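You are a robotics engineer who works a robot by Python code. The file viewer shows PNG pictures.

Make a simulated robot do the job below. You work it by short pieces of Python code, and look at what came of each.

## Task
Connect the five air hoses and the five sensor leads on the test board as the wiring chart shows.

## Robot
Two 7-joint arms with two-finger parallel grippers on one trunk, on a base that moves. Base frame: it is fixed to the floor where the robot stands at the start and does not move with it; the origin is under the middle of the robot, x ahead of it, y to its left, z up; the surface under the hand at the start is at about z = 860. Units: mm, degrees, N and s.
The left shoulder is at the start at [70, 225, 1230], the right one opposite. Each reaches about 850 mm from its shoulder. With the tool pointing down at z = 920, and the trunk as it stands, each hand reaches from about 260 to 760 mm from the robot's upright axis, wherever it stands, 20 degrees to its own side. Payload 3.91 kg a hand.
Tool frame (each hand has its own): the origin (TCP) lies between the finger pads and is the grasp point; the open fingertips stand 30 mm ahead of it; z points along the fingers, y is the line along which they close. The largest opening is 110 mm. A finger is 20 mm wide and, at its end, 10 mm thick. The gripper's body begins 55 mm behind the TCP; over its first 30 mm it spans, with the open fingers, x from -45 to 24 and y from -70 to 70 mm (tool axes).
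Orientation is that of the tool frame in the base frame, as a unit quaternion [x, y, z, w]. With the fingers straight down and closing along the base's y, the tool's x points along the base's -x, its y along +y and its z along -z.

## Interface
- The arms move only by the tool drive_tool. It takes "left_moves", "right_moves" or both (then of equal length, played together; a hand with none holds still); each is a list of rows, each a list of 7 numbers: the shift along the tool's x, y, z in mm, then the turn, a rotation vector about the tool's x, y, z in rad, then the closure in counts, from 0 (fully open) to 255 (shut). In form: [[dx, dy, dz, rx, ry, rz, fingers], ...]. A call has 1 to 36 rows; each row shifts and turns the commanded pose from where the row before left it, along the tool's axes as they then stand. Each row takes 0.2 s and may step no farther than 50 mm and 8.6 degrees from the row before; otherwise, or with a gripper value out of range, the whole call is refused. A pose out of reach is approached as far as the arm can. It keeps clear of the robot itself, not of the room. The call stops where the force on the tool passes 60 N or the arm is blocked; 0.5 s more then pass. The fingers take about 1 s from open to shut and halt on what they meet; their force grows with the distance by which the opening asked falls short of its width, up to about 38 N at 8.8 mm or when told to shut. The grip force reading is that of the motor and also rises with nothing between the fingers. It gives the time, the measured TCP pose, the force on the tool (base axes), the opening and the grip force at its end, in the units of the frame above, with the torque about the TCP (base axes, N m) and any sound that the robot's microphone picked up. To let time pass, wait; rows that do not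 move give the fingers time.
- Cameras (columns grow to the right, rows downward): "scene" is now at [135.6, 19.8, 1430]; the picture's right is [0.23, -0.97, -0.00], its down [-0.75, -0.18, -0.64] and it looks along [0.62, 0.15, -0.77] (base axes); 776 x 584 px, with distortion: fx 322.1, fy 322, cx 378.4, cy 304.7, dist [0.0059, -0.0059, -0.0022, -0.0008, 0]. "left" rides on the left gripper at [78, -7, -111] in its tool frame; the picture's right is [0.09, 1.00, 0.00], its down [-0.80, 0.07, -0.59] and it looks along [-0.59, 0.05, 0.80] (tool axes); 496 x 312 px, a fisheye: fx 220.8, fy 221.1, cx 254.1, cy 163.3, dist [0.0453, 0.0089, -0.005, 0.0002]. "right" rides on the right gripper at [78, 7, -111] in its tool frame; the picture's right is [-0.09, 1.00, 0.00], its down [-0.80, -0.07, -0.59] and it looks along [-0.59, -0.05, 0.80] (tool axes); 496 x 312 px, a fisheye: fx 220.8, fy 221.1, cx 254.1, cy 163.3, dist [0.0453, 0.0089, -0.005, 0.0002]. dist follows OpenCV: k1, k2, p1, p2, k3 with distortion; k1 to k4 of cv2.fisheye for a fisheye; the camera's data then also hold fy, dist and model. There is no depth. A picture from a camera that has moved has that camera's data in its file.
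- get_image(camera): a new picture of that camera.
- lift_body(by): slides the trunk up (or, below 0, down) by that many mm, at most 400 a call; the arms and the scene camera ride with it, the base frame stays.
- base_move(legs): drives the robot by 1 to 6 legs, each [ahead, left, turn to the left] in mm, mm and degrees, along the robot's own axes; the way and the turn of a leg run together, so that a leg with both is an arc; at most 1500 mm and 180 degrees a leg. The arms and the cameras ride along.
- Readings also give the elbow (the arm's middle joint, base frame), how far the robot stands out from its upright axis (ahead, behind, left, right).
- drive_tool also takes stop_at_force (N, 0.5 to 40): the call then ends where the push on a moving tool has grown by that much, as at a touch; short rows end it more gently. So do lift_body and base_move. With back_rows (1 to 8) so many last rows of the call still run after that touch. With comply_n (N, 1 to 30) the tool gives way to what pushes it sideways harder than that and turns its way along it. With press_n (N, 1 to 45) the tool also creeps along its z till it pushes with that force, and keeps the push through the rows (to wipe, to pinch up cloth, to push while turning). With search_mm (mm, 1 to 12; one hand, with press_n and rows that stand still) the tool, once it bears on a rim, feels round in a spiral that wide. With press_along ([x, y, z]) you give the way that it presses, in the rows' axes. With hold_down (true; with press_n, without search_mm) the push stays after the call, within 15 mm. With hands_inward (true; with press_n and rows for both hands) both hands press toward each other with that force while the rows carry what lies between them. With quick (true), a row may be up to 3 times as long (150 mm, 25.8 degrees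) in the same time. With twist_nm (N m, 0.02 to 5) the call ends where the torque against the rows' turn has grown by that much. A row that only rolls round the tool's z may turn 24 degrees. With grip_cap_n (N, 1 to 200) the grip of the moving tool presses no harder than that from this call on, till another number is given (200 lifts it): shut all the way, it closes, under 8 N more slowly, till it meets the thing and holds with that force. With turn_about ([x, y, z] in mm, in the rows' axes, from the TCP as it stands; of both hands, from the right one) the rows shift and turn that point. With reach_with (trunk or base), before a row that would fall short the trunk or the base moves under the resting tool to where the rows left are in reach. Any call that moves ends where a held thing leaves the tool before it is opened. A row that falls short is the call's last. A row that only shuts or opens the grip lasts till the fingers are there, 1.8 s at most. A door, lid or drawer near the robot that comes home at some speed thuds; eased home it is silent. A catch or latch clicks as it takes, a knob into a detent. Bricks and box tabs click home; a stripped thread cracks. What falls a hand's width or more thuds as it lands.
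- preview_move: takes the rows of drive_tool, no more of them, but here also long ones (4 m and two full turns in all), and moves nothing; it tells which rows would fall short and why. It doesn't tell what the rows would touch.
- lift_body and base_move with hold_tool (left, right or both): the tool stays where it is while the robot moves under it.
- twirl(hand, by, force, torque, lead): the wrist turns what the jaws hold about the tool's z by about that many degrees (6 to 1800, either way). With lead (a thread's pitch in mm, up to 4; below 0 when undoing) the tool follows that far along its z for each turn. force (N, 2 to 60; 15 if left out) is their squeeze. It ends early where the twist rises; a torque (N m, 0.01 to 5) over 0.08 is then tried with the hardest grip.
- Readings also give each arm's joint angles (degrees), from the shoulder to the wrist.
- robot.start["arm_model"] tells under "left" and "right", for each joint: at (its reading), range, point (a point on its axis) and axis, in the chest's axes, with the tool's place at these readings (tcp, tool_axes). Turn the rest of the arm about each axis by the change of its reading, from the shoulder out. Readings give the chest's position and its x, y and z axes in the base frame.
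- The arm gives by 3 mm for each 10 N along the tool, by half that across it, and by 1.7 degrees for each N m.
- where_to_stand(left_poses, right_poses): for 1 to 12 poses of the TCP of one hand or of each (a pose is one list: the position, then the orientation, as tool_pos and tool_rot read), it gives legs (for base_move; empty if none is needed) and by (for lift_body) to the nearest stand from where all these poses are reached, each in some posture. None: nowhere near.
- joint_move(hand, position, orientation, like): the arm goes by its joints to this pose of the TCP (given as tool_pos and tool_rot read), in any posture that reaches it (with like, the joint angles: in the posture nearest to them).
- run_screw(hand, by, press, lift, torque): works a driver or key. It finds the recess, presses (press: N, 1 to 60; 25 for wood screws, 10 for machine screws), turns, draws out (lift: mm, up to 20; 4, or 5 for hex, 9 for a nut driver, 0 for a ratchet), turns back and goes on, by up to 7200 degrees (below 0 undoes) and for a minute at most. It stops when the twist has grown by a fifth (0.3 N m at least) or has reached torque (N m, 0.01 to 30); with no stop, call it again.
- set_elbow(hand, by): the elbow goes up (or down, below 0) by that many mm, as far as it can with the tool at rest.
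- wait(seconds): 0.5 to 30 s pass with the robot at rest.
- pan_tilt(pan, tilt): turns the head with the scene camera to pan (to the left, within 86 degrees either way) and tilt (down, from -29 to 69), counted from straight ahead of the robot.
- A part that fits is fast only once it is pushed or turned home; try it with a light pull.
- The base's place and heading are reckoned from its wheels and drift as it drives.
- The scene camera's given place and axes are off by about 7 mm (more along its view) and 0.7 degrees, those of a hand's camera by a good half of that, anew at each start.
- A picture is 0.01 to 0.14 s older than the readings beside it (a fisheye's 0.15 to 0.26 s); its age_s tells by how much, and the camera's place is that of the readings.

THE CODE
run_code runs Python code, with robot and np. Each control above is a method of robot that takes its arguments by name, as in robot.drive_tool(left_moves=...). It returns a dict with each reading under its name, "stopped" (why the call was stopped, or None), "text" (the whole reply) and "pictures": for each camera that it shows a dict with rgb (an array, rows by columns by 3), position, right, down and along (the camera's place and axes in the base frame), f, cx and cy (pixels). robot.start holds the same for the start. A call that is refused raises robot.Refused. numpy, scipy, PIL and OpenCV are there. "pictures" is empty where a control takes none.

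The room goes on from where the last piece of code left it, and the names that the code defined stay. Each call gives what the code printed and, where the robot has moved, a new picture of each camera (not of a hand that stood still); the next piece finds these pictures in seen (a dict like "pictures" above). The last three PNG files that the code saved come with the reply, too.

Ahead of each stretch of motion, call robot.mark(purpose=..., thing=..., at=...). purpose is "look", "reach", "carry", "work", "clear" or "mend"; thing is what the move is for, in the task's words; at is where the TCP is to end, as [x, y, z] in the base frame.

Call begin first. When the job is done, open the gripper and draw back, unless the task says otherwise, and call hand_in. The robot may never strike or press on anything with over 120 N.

Request:
begin()

```text
The code runs in /workdir/runs/start0.
clock: 0.0
left_tool_pos: [456.4, 229.9, 1099.2]
left_tool_rot: [0.0, 1.0, 0.0, -0.001]
left_ft_force: [-0.4, -0.1, -0.1]
left_wrist_torque: [0.0, 0.01, 0.0]
left_width: 110.1
left_gripper_force: 0.0
left_joint angles: [133.4, 45.9, -120.1, 108.6, -83.8, 28.1, 146.4]
left_elbow: [236.3, 428.5, 1374.6]
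right_tool_pos: [467.5, -164.5, 1168.1]
right_tool_rot: [-0.001, 1.0, 0.0, -0.002]
right_ft_force: [-0.2, 0.2, -0.2]
right_wrist_torque: [-0.04, -0.01, 0.0]
right_width: 109.9
right_gripper_force: 0.1
right_joint angles: [140.1, 31.6, -119.3, 100.3, -83.8, 40.4, 149.9]
right_elbow: [248.5, -365.4, 1427.9]
trunk travel left (down, up): [-725.0, 215.0]
robot x, y, heading: [0.9, 0.1, -0.0]
stands out: [519.0, 265.0, 506.0, 444.0]
chest position: [4.4, 1.0, 1230.6]
chest axes: [[1.0, 0.0, -0.004], [0.0, 1.0, -0.0004], [0.004, 0.0004, 1.0]]
head pan, tilt: [13.5, 50.1]
at 0 s; pictures: scene, right, left
```

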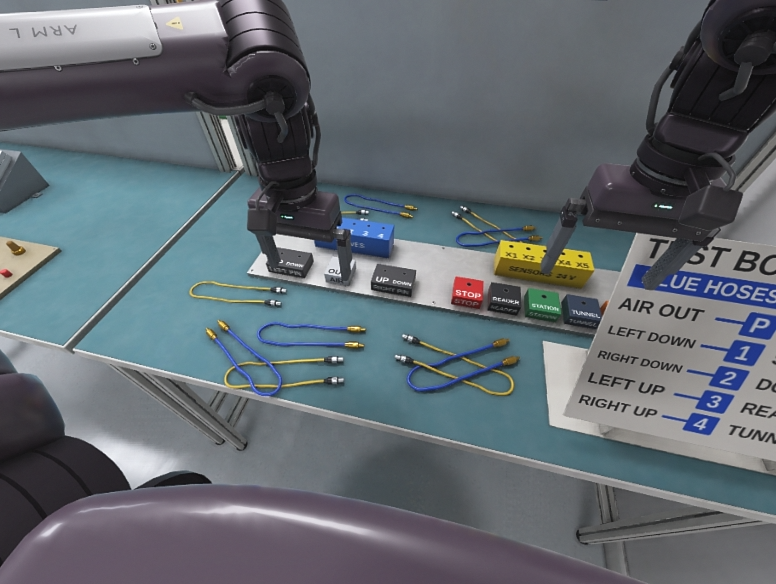

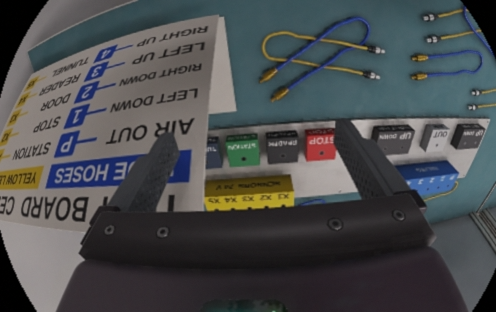

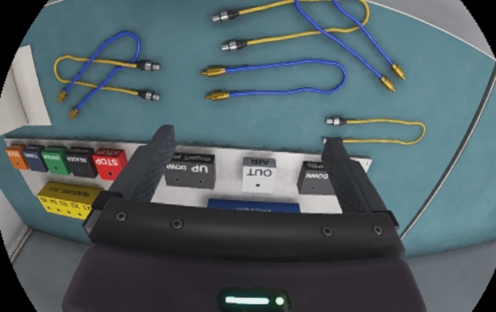

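```python
import cv2, json
from PIL import Image
print(robot.start.keys())
for k,p in robot.start['pictures'].items():
    print(k,{a:(b if a!='rgb' else b.shape) for a,b in p.items()})
print(robot.start['arm_model'])
def crop(p,x0,y0,x1,y1,s,name):
    im=p['rgb'] if isinstance(p,dict) else p
    c=cv2.resize(im[y0:y1,x0:x1],None,fx=s,fy=s,interpolation=cv2.INTER_CUBIC)
    Image.fromarray(c).save(name)
P0=robot.start['pictures']
crop(P0['scene'],170,170,640,430,3,'a.png')
crop(P0['right'],0,0,496,312,3,'b.png')
crop(P0['left'],0,0,496,312,3,'c.png')
```

```text
dict_keys(['stopped', 'text', 'clock', 'left_tool_pos', 'left_tool_rot', 'left_ft_force', 'left_wrist_torque', 'left_width', 'left_gripper_force', 'left_joint angles', 'left_elbow', 'right_tool_pos', 'right_tool_rot', 'right_ft_force', 'right_wrist_torque', 'right_width', 'right_gripper_force', 'right_joint angles', 'right_elbow', 'trunk travel left (down, up)', 'robot x, y, heading', 'stands out', 'chest position', 'chest axes', 'head pan, tilt', 'pictures', 'arm_model'])
scene {'position': array([ 135.6,   19.8, 1430. ]), 'right': array([ 2.342e-01, -9.722e-01, -6.000e-04]), 'down': array([-0.7482, -0.1799, -0.6386]), 'along': array([ 0.6207,  0.15  , -0.7695]), 'f': 322.1, 'cx': 378.4, 'cy': 304.7, 'fy': 322.0, 'dist': array([ 0.0059, -0.0059, -0.0022, -0.0008,  0.    ]), 'model': 'radial', 'age_s': 0.036, 'rgb': (584, 776, 3)}
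right {'position': array([ 388.9, -157.5, 1279.7]), 'right': array([ 8.93e-02,  9.96e-01, -5.00e-04]), 'down': array([ 0.8011, -0.0715,  0.5943]), 'along': array([ 0.5918, -0.0535, -0.8043]), 'f': 220.8, 'cx': 254.1, 'cy': 163.3, 'fy': 221.1, 'dist': array([ 0.0453,  0.0089, -0.005 ,  0.0002]), 'model': 'fisheye', 'age_s': 0.207, 'rgb': (312, 496, 3)}
left {'position': array([ 378. ,  222.1, 1210.1]), 'right': array([-8.870e-02,  9.961e-01, -6.000e-04]), 'down': array([0.8017, 0.0717, 0.5934]), 'along': array([ 0.5911,  0.0521, -0.805 ]), 'f': 220.8, 'cx': 254.1, 'cy': 163.3, 'fy': 221.1, 'dist': array([ 0.0453,  0.0089, -0.005 ,  0.0002]), 'model': 'fisheye', 'age_s': 0.222, 'rgb': (312, 496, 3)}
{'left': {'at': [133.43, 45.85, -120.12, 108.55, -83.82, 28.14, 146.38], 'range': [[-66.0, 170.0], [-23.0, 147.0], [-147.0, 147.0], [2.0, 144.0], [-84.0, 84.0], [-115.0, 115.0], [-172.0, 172.0]], 'point': [[65.1, 154.5, 0.5], [65.1, 224.5, 0.5], [110.5, 289.1, 43.8], [232.2, 427.7, 146.2], [416.0, 209.6, 129.7], [445.9, 229.2, 63.8], [446.3, 229.3, 8.8]], 'axis': [[0.0, -1.0, -0.0004], [-0.6903, -0.0003, 0.7235], [-0.5039, -0.7173, -0.4811], [0.3367, 0.3498, -0.8742], [-0.7309, -0.4883, -0.4769], [-0.554, 0.8325, -0.0034], [-0.0068, -0.0005, 1.0]], 'slides': [False, False, False, False, False, False, False], 'tcp': [447.2, 229.3, -126.2], 'tool_axes': [[-1.0, -0.0004, -0.0068], [-0.0004, 1.0, 0.0005], [0.0068, 0.0005, -1.0]]}, 'right': {'at': [140.15, 31.6, -119.35, 100.32, -83.76, 40.4, 149.86], 'range': [[-66.0, 170.0], [-23.0, 147.0], [-147.0, 147.0], [2.0, 144.0], [-84.0, 84.0], [-115.0, 115.0], [-172.0, 172.0]], 'point': [[65.1, -155.5, 0.4], [65.1, -225.5, 0.4], [114.0, -272.6, 59.4], [241.4, -367.9, 197.9], [414.3, -140.6, 188.6], [456.7, -165.0, 131.7], [457.1, -165.0,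 76.7]], 'axis': [[0.0, -1.0, -0.0004], [0.7702, 0.0002, -0.6377], [0.5432, -0.5242, 0.6559], [-0.5076, 0.4171, 0.7539], [0.6542, -0.3827, 0.6523], [0.5022, 0.8648, 0.0037], [0.0066, 0.0004, -1.0]], 'slides': [False, False, False, False, False, False, False], 'tcp': [458.0, -164.9, -58.3], 'tool_axes': [[-1.0, 0.0001, -0.0066], [0.0001, 1.0, 0.0004], [0.0066, 0.0004, -1.0]]}}
at 0 s; pictures: a.png, b.png, c.png
```

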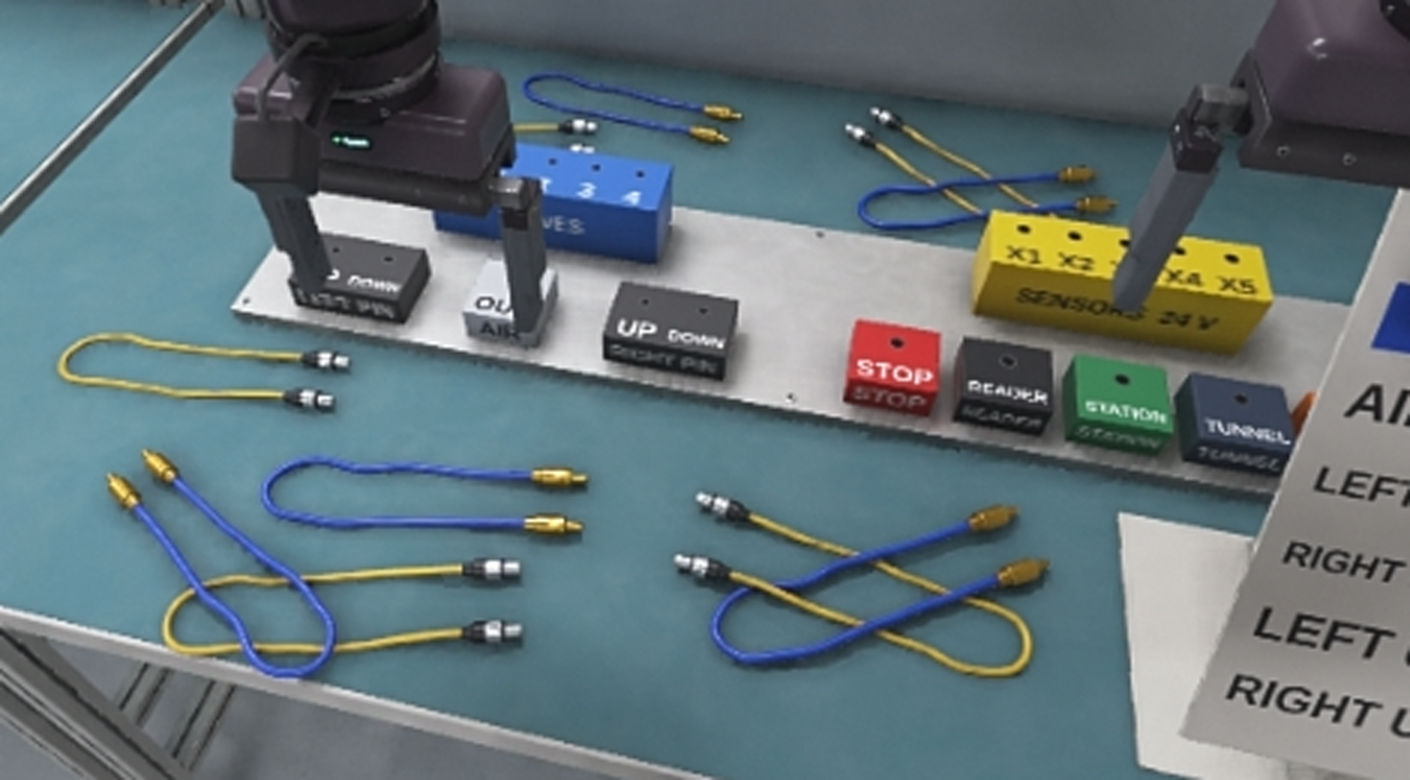

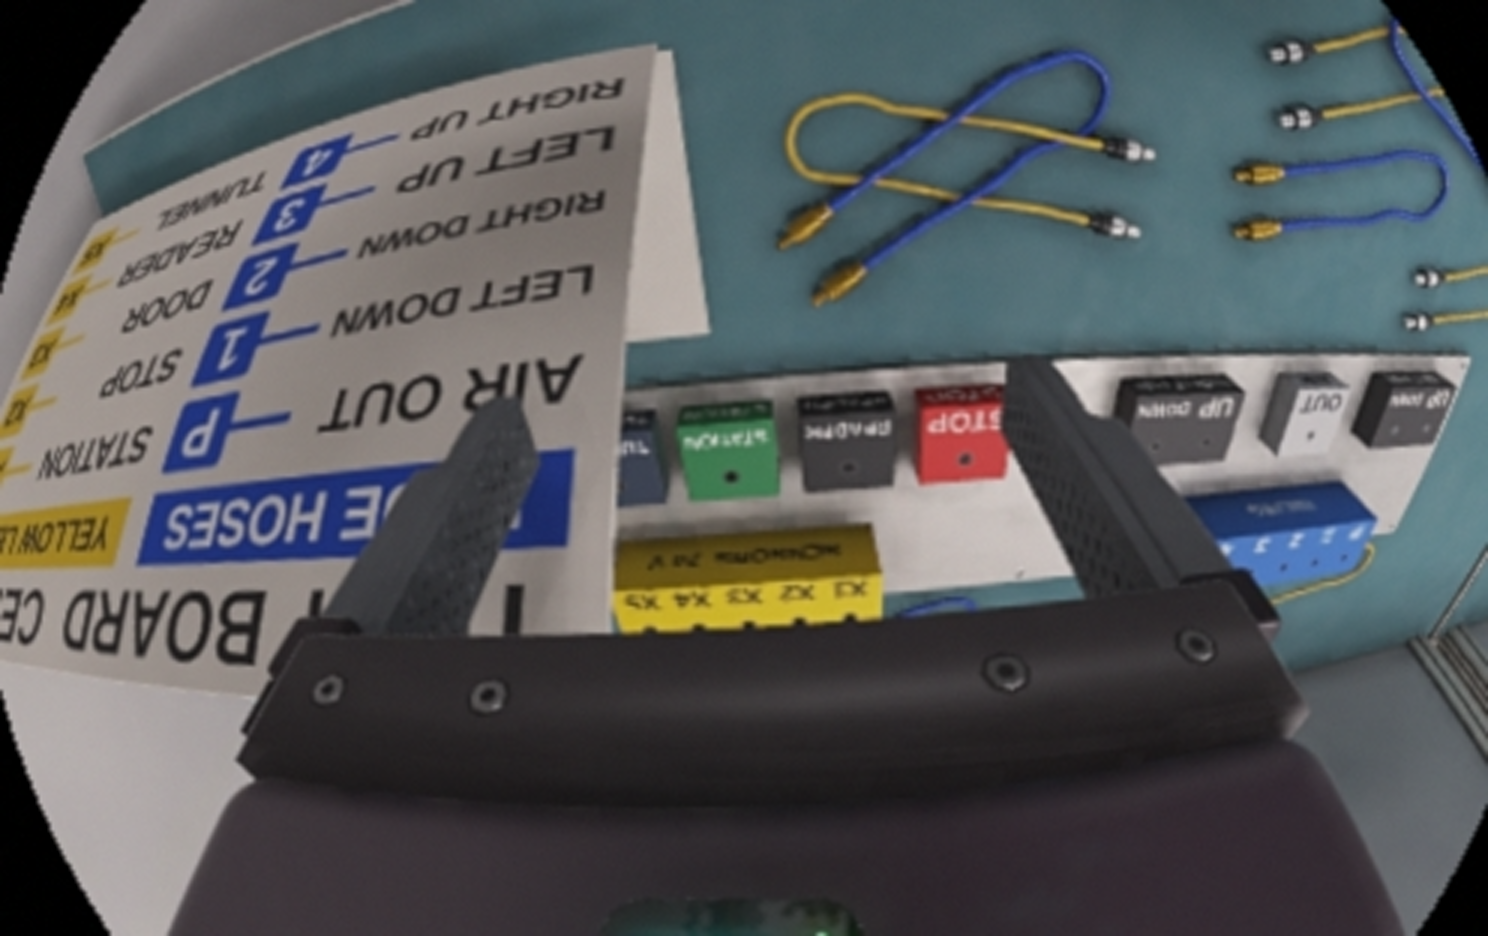

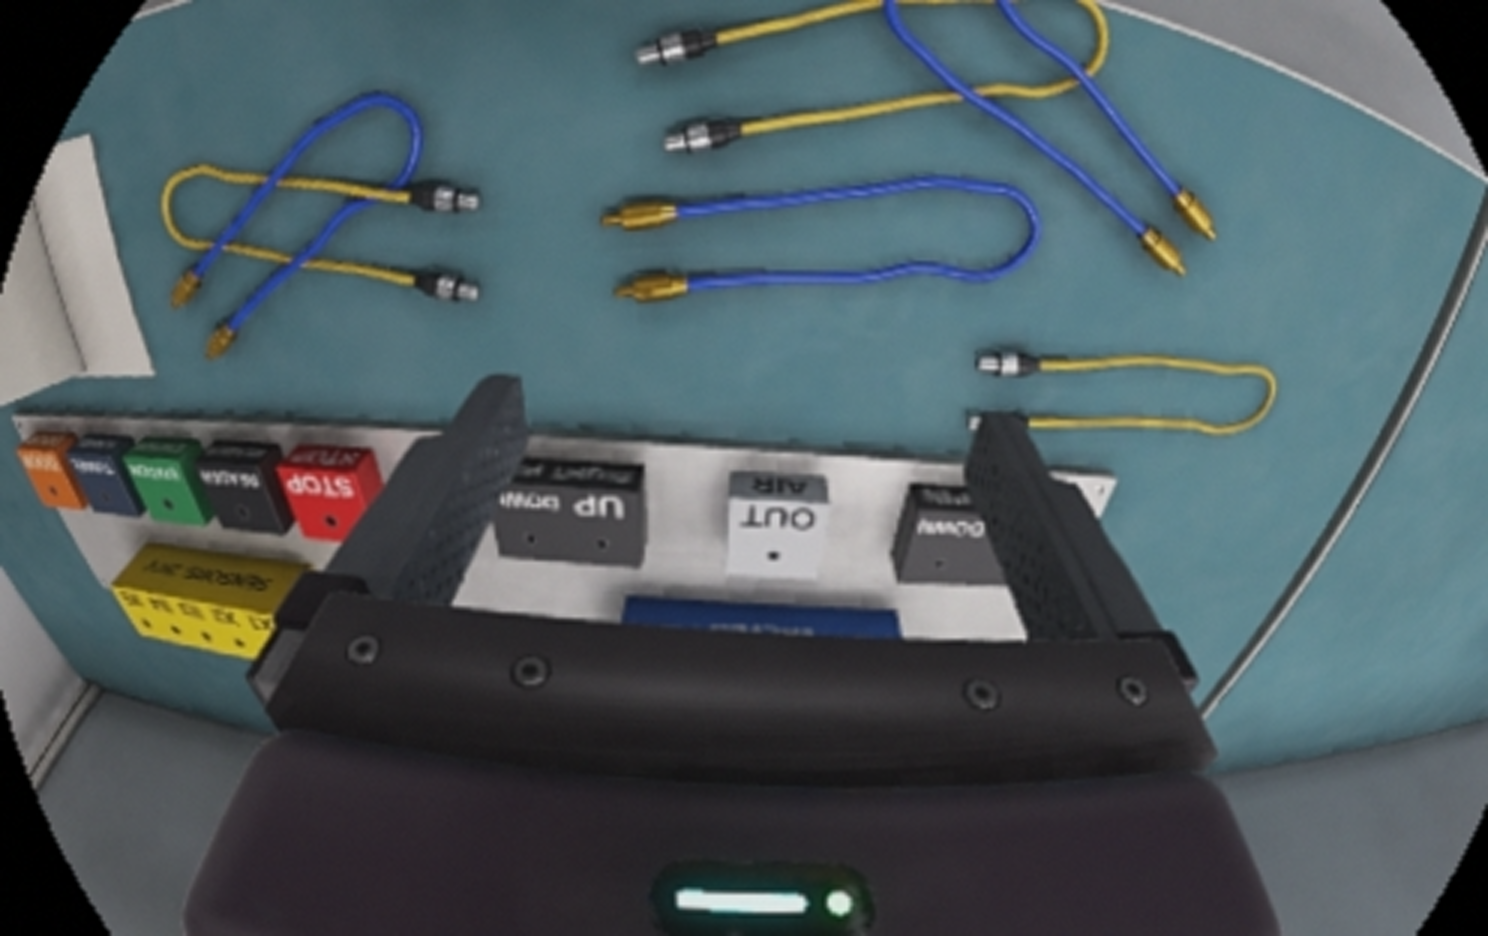

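```python
robot.mark(purpose="look", thing="wiring chart", at=[467,-164,1168])
r=robot.pan_tilt(pan=-28,tilt=48)
print(r['text'])
S1=robot.get_image(camera='scene')['pictures']['scene']
crop(S1,200,150,700,480,3,'a.png')
```

```text
clock: 1.5
left_tool_pos: [456.8, 230.1, 1099.5]
left_tool_rot: [0.0, 1.0, 0.0, -0.001]
left_ft_force: [-0.2, -0.5, 0.3]
left_wrist_torque: [0.01, 0.0, 0.03]
left_width: 110.1
left_gripper_force: 0.1
left_joint angles: [133.4, 45.8, -120.1, 108.4, -83.9, 28.2, 146.2]
left_elbow: [236.3, 428.5, 1374.6]
right_tool_pos: [467.3, -164.2, 1168.1]
right_tool_rot: [-0.001, 1.0, 0.0, -0.002]
right_ft_force: [-0.7, -0.1, 0.0]
right_wrist_torque: [-0.01, -0.05, -0.05]
right_width: 109.9
right_gripper_force: 0.0
right_joint angles: [140.1, 31.5, -119.3, 100.3, -83.8, 40.5, 149.9]
right_elbow: [248.5, -365.4, 1427.9]
trunk travel left (down, up): [-725.0, 215.0]
robot x, y, heading: [0.9, 0.1, -0.0]
stands out: [519.0, 265.0, 506.0, 443.0]
chest position: [4.4, 0.9, 1230.6]
chest axes: [[1.0, 0.0, -0.004], [0.0, 1.0, -0.0004], [0.004, 0.0004, 1.0]]
head pan, tilt: [-28.0, 48.0]
at 1 s; pictures: scene, a.png
```

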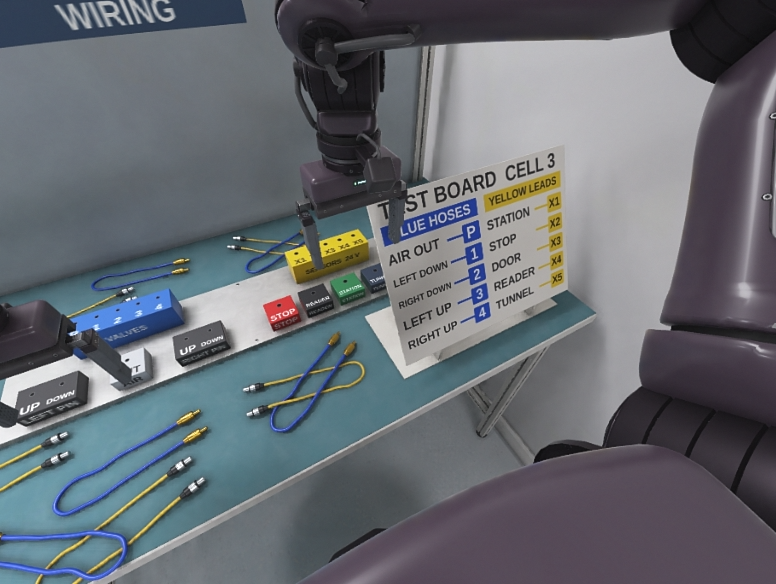

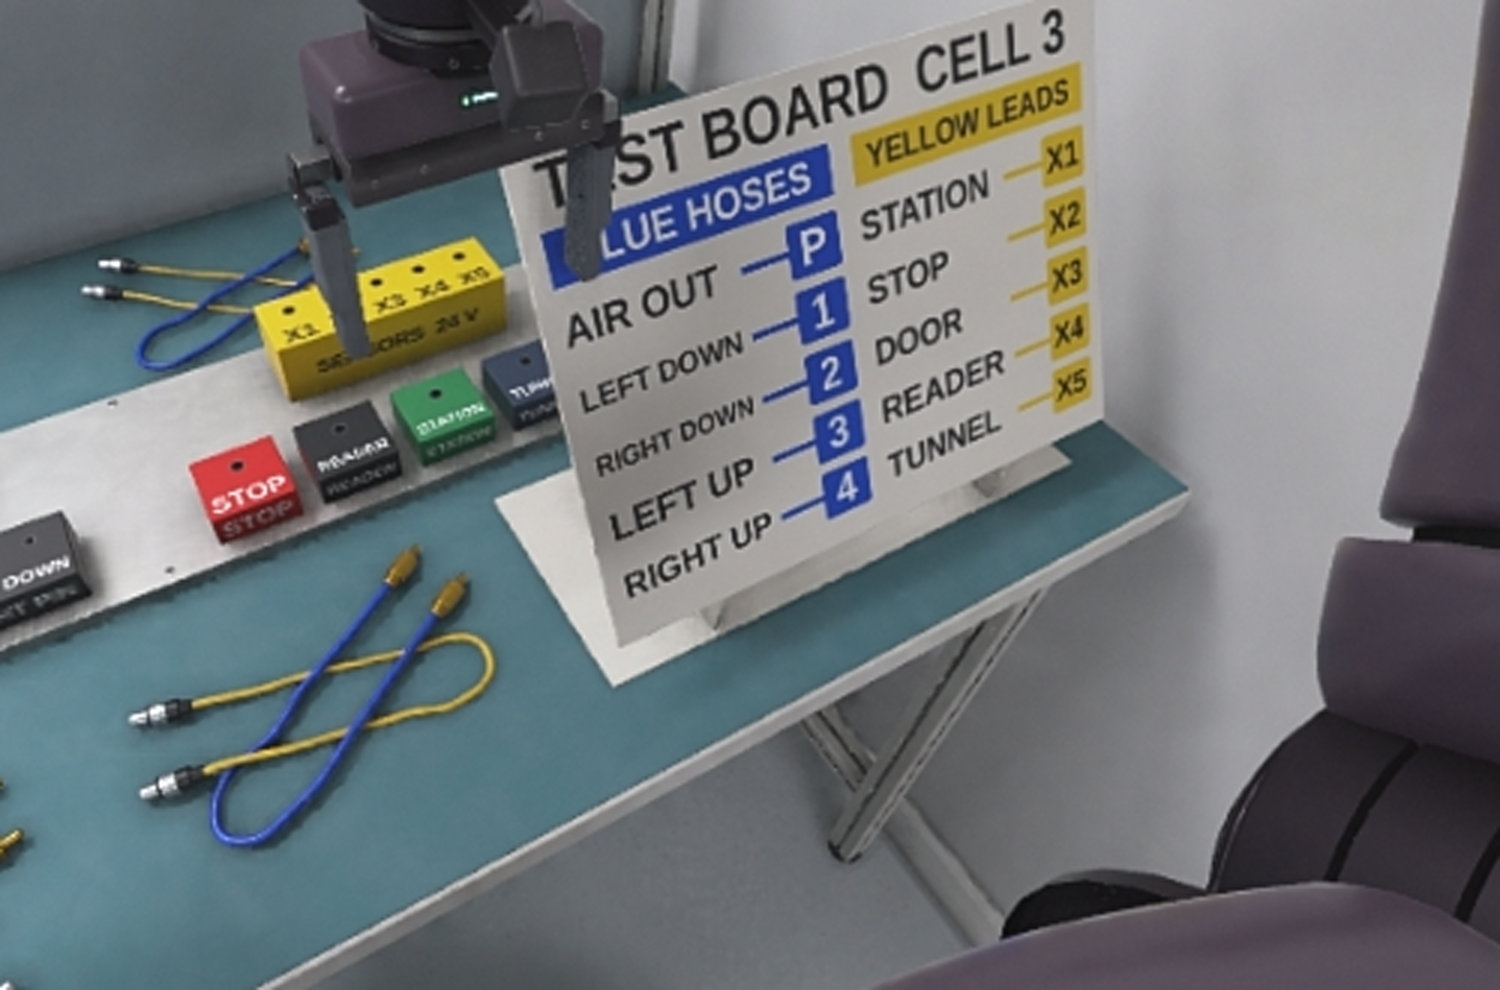

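```python
from scipy.spatial.transform import Rotation as Rot
def camR(p): return np.array([p['right'],p['down'],p['along']],float)
def proj(p,X):
    X=np.asarray(X,float); sh=X.shape[:-1]; X=X.reshape(-1,3)
    c=(X-p['position'])@camR(p).T
    d=p['dist']
    if p['model']=='fisheye':
        r=np.hypot(c[:,0],c[:,1]); th=np.arctan2(r,c[:,2])
        td=th*(1+d[0]*th**2+d[1]*th**4+d[2]*th**6+d[3]*th**8)
        s=td/np.maximum(r,1e-9); x=c[:,0]*s; y=c[:,1]*s
        bad=th>1.45
    else:
        a=c[:,0]/c[:,2]; b=c[:,1]/c[:,2]; r2=a*a+b*b
        k=1+d[0]*r2+d[1]*r2**2+d[4]*r2**3
        x=a*k+2*d[2]*a*b+d[3]*(r2+2*a*a); y=b*k+d[2]*(r2+2*b*b)+2*d[3]*a*b
        bad=(c[:,2]<=0)|(r2>4)
    uv=np.stack([x*p['f']+p['cx'],y*p['fy']+p['cy']],-1); uv[bad]=-1000
    return uv.reshape(sh+(2,))
def ray(p,u,v):
    K=np.array([[p['f'],0,p['cx']],[0,p['fy'],p['cy']],[0,0,1.]])
    pt=np.array([[[u,v]]],float)
    if p['model']=='fisheye':
        x=(u-p['cx'])/p['f']; y=(v-p['cy'])/p['fy']; td=np.hypot(x,y); th=td; d=p['dist']
        for i in range(20): th=td/(1+d[0]*th**2+d[1]*th**4+d[2]*th**6+d[3]*th**8)
        c=np.array([x/max(td,1e-9)*np.sin(th),y/max(td,1e-9)*np.sin(th),np.cos(th)])
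    else:
        q=cv2.undistortPoints(pt,K,np.array(p['dist']))[0,0]; c=np.array([q[0],q[1],1.])
    w=camR(p).T@c
    return w/np.linalg.norm(w)
def onz(p,u,v,z):
    w=ray(p,u,v); return p['position']+w*(z-p['position'][2])/w[2]
def tri(obs):
    A=np.zeros((3,3)); b=np.zeros(3)
    for p,u,v in obs:
        w=ray(p,u,v); M=np.eye(3)-np.outer(w,w); A+=M; b+=M@p['position']
    X=np.linalg.solve(A,b)
    return X,[np.round(proj(p,X)-[u,v],1) for p,u,v in obs]
def topview(p,z,x0,x1,y0,y1,s,name=None,grid=50):
    # picture: up = +x, left = +y
    xs=x1-np.arange(int((x1-x0)*s))/s; ys=y1-np.arange(int((y1-y0)*s))/s
    X=np.stack(list(np.meshgrid(xs,ys,indexing='ij'))+[np.full((len(xs),len(ys)),z)],-1)
    uv=proj(p,X).astype(np.float32)
    im=cv2.remap(p['rgb'],uv[...,0],uv[...,1],cv2.INTER_CUBIC)
    if grid:
        ov=im.copy()
        for x in range(int(np.ceil(x0/grid))*grid,int(x1),grid):
            r_=int(round((x1-x)*s)); cv2.line(ov,(0,r_),(im.shape[1],r_),(255,255,255),1)
        for y in range(int(np.ceil(y0/grid))*grid,int(y1),grid):
            c_=int(round((y1-y)*s)); cv2.line(ov,(c_,0),(c_,im.shape[0]),(255,255,255),1)
        im=cv2.addWeighted(im,0.75,ov,0.25,0)
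        for x in range(int(np.ceil(x0/grid))*grid,int(x1),grid):
            cv2.putText(im,str(x),(2,int((x1-x)*s)-2),0,0.45,(255,80,80),1)
        for y in range(int(np.ceil(y0/grid))*grid,int(y1),grid):
            cv2.putText(im,str(y),(int((y1-y)*s)+2,12),0,0.45,(255,80,80),1)
    if name: Image.fromarray(im).save(name)
    return im
S0=P0['scene']
topview(S0,865,250,950,-550,600,1.3,'a.png')
topview(S1,865,250,950,-700,450,1.3,'b.png')
topview(P0['left'],865,250,950,-550,600,1.3,'c.png')
```

```text
at 1 s; pictures: a.png, b.png, c.png
```

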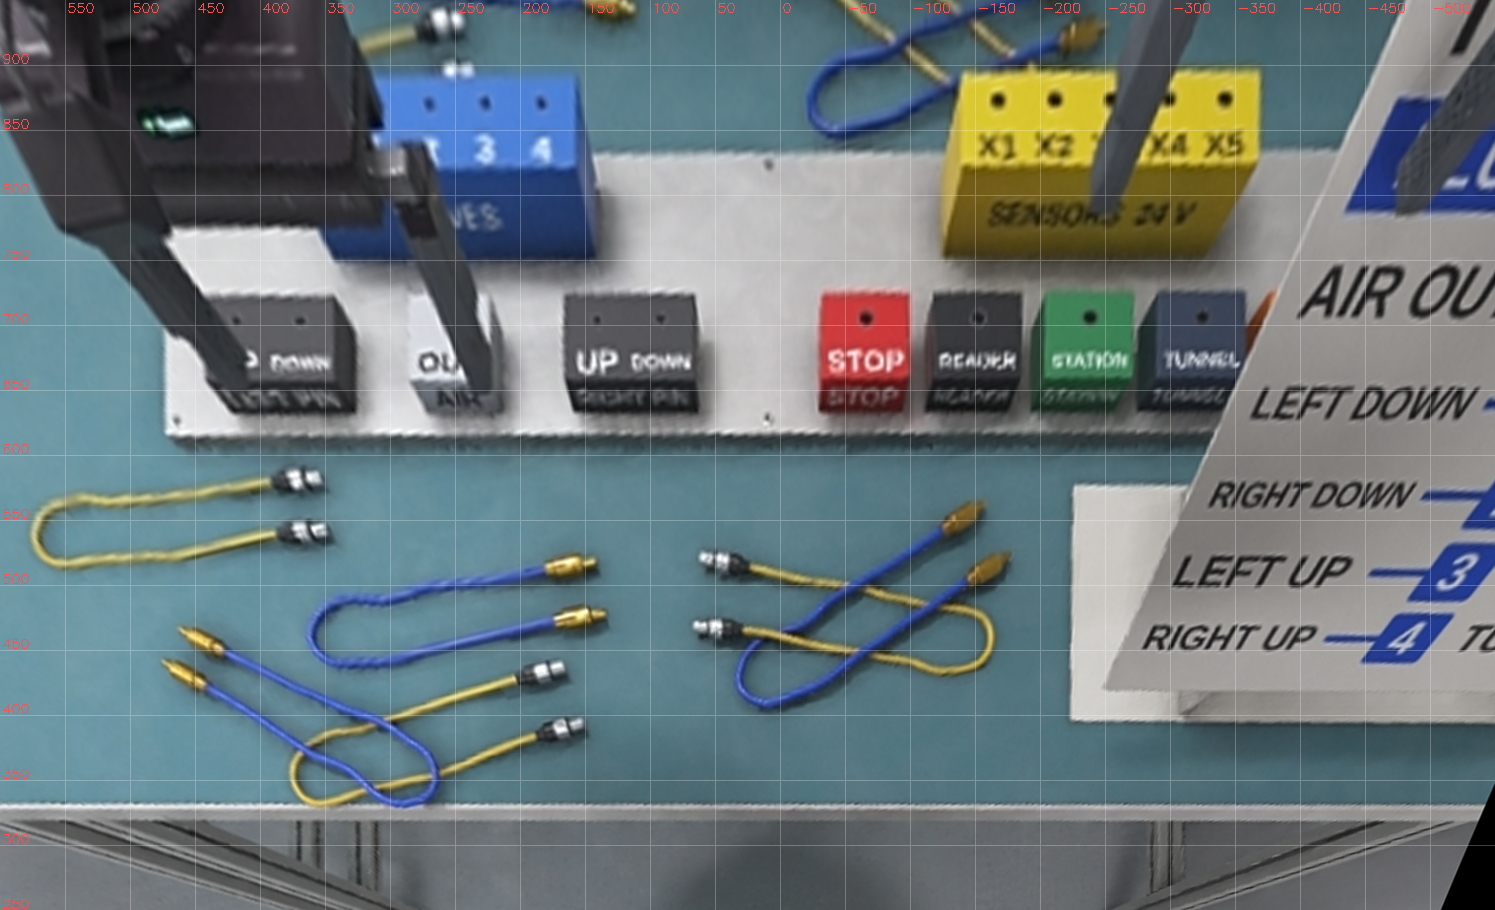

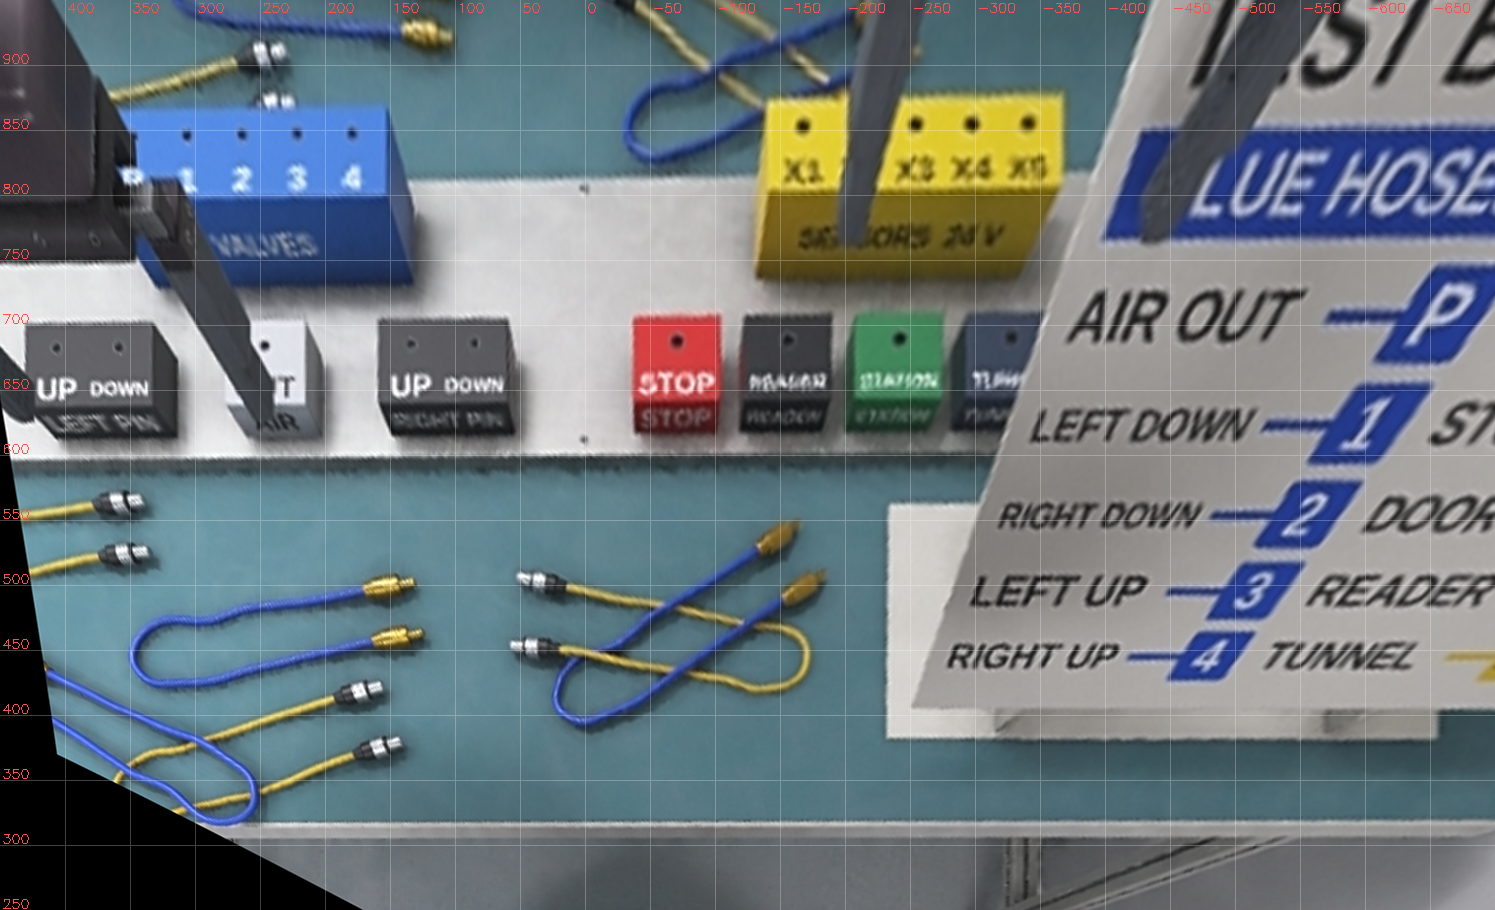

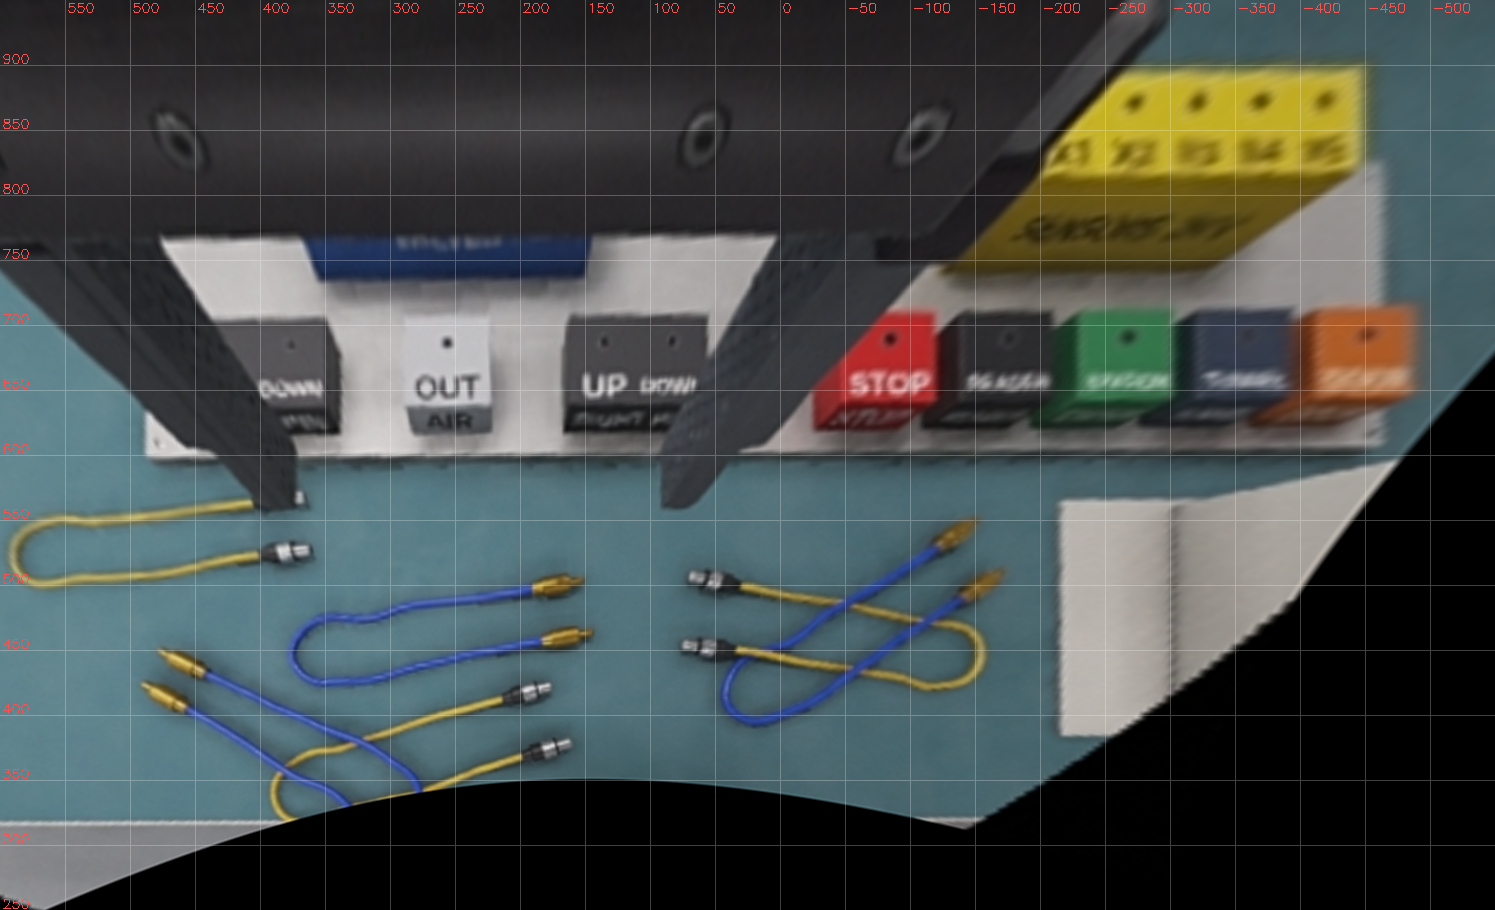

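```python
a=topview(S0,865,780,1120,-400,550,1.6)
b=topview(S1,865,780,1120,-400,550,1.6)
Image.fromarray(np.vstack([a,b])).save('a.png')
a=topview(P0['right'],865,370,580,-200,100,3,grid=0)
b=topview(P0['left'],865,370,580,-200,100,3,grid=0)
c=topview(S0,865,370,580,-200,100,3,grid=0)
d=topview(S1,865,370,580,-200,100,3,grid=0)
Image.fromarray(np.vstack([np.hstack([a,b]),np.hstack([c,d])])).save('b.png')
topview(P0['right'],865,250,950,-700,450,1.3,'c.png')
```

```text
at 1 s; pictures: a.png, b.png, c.png
```

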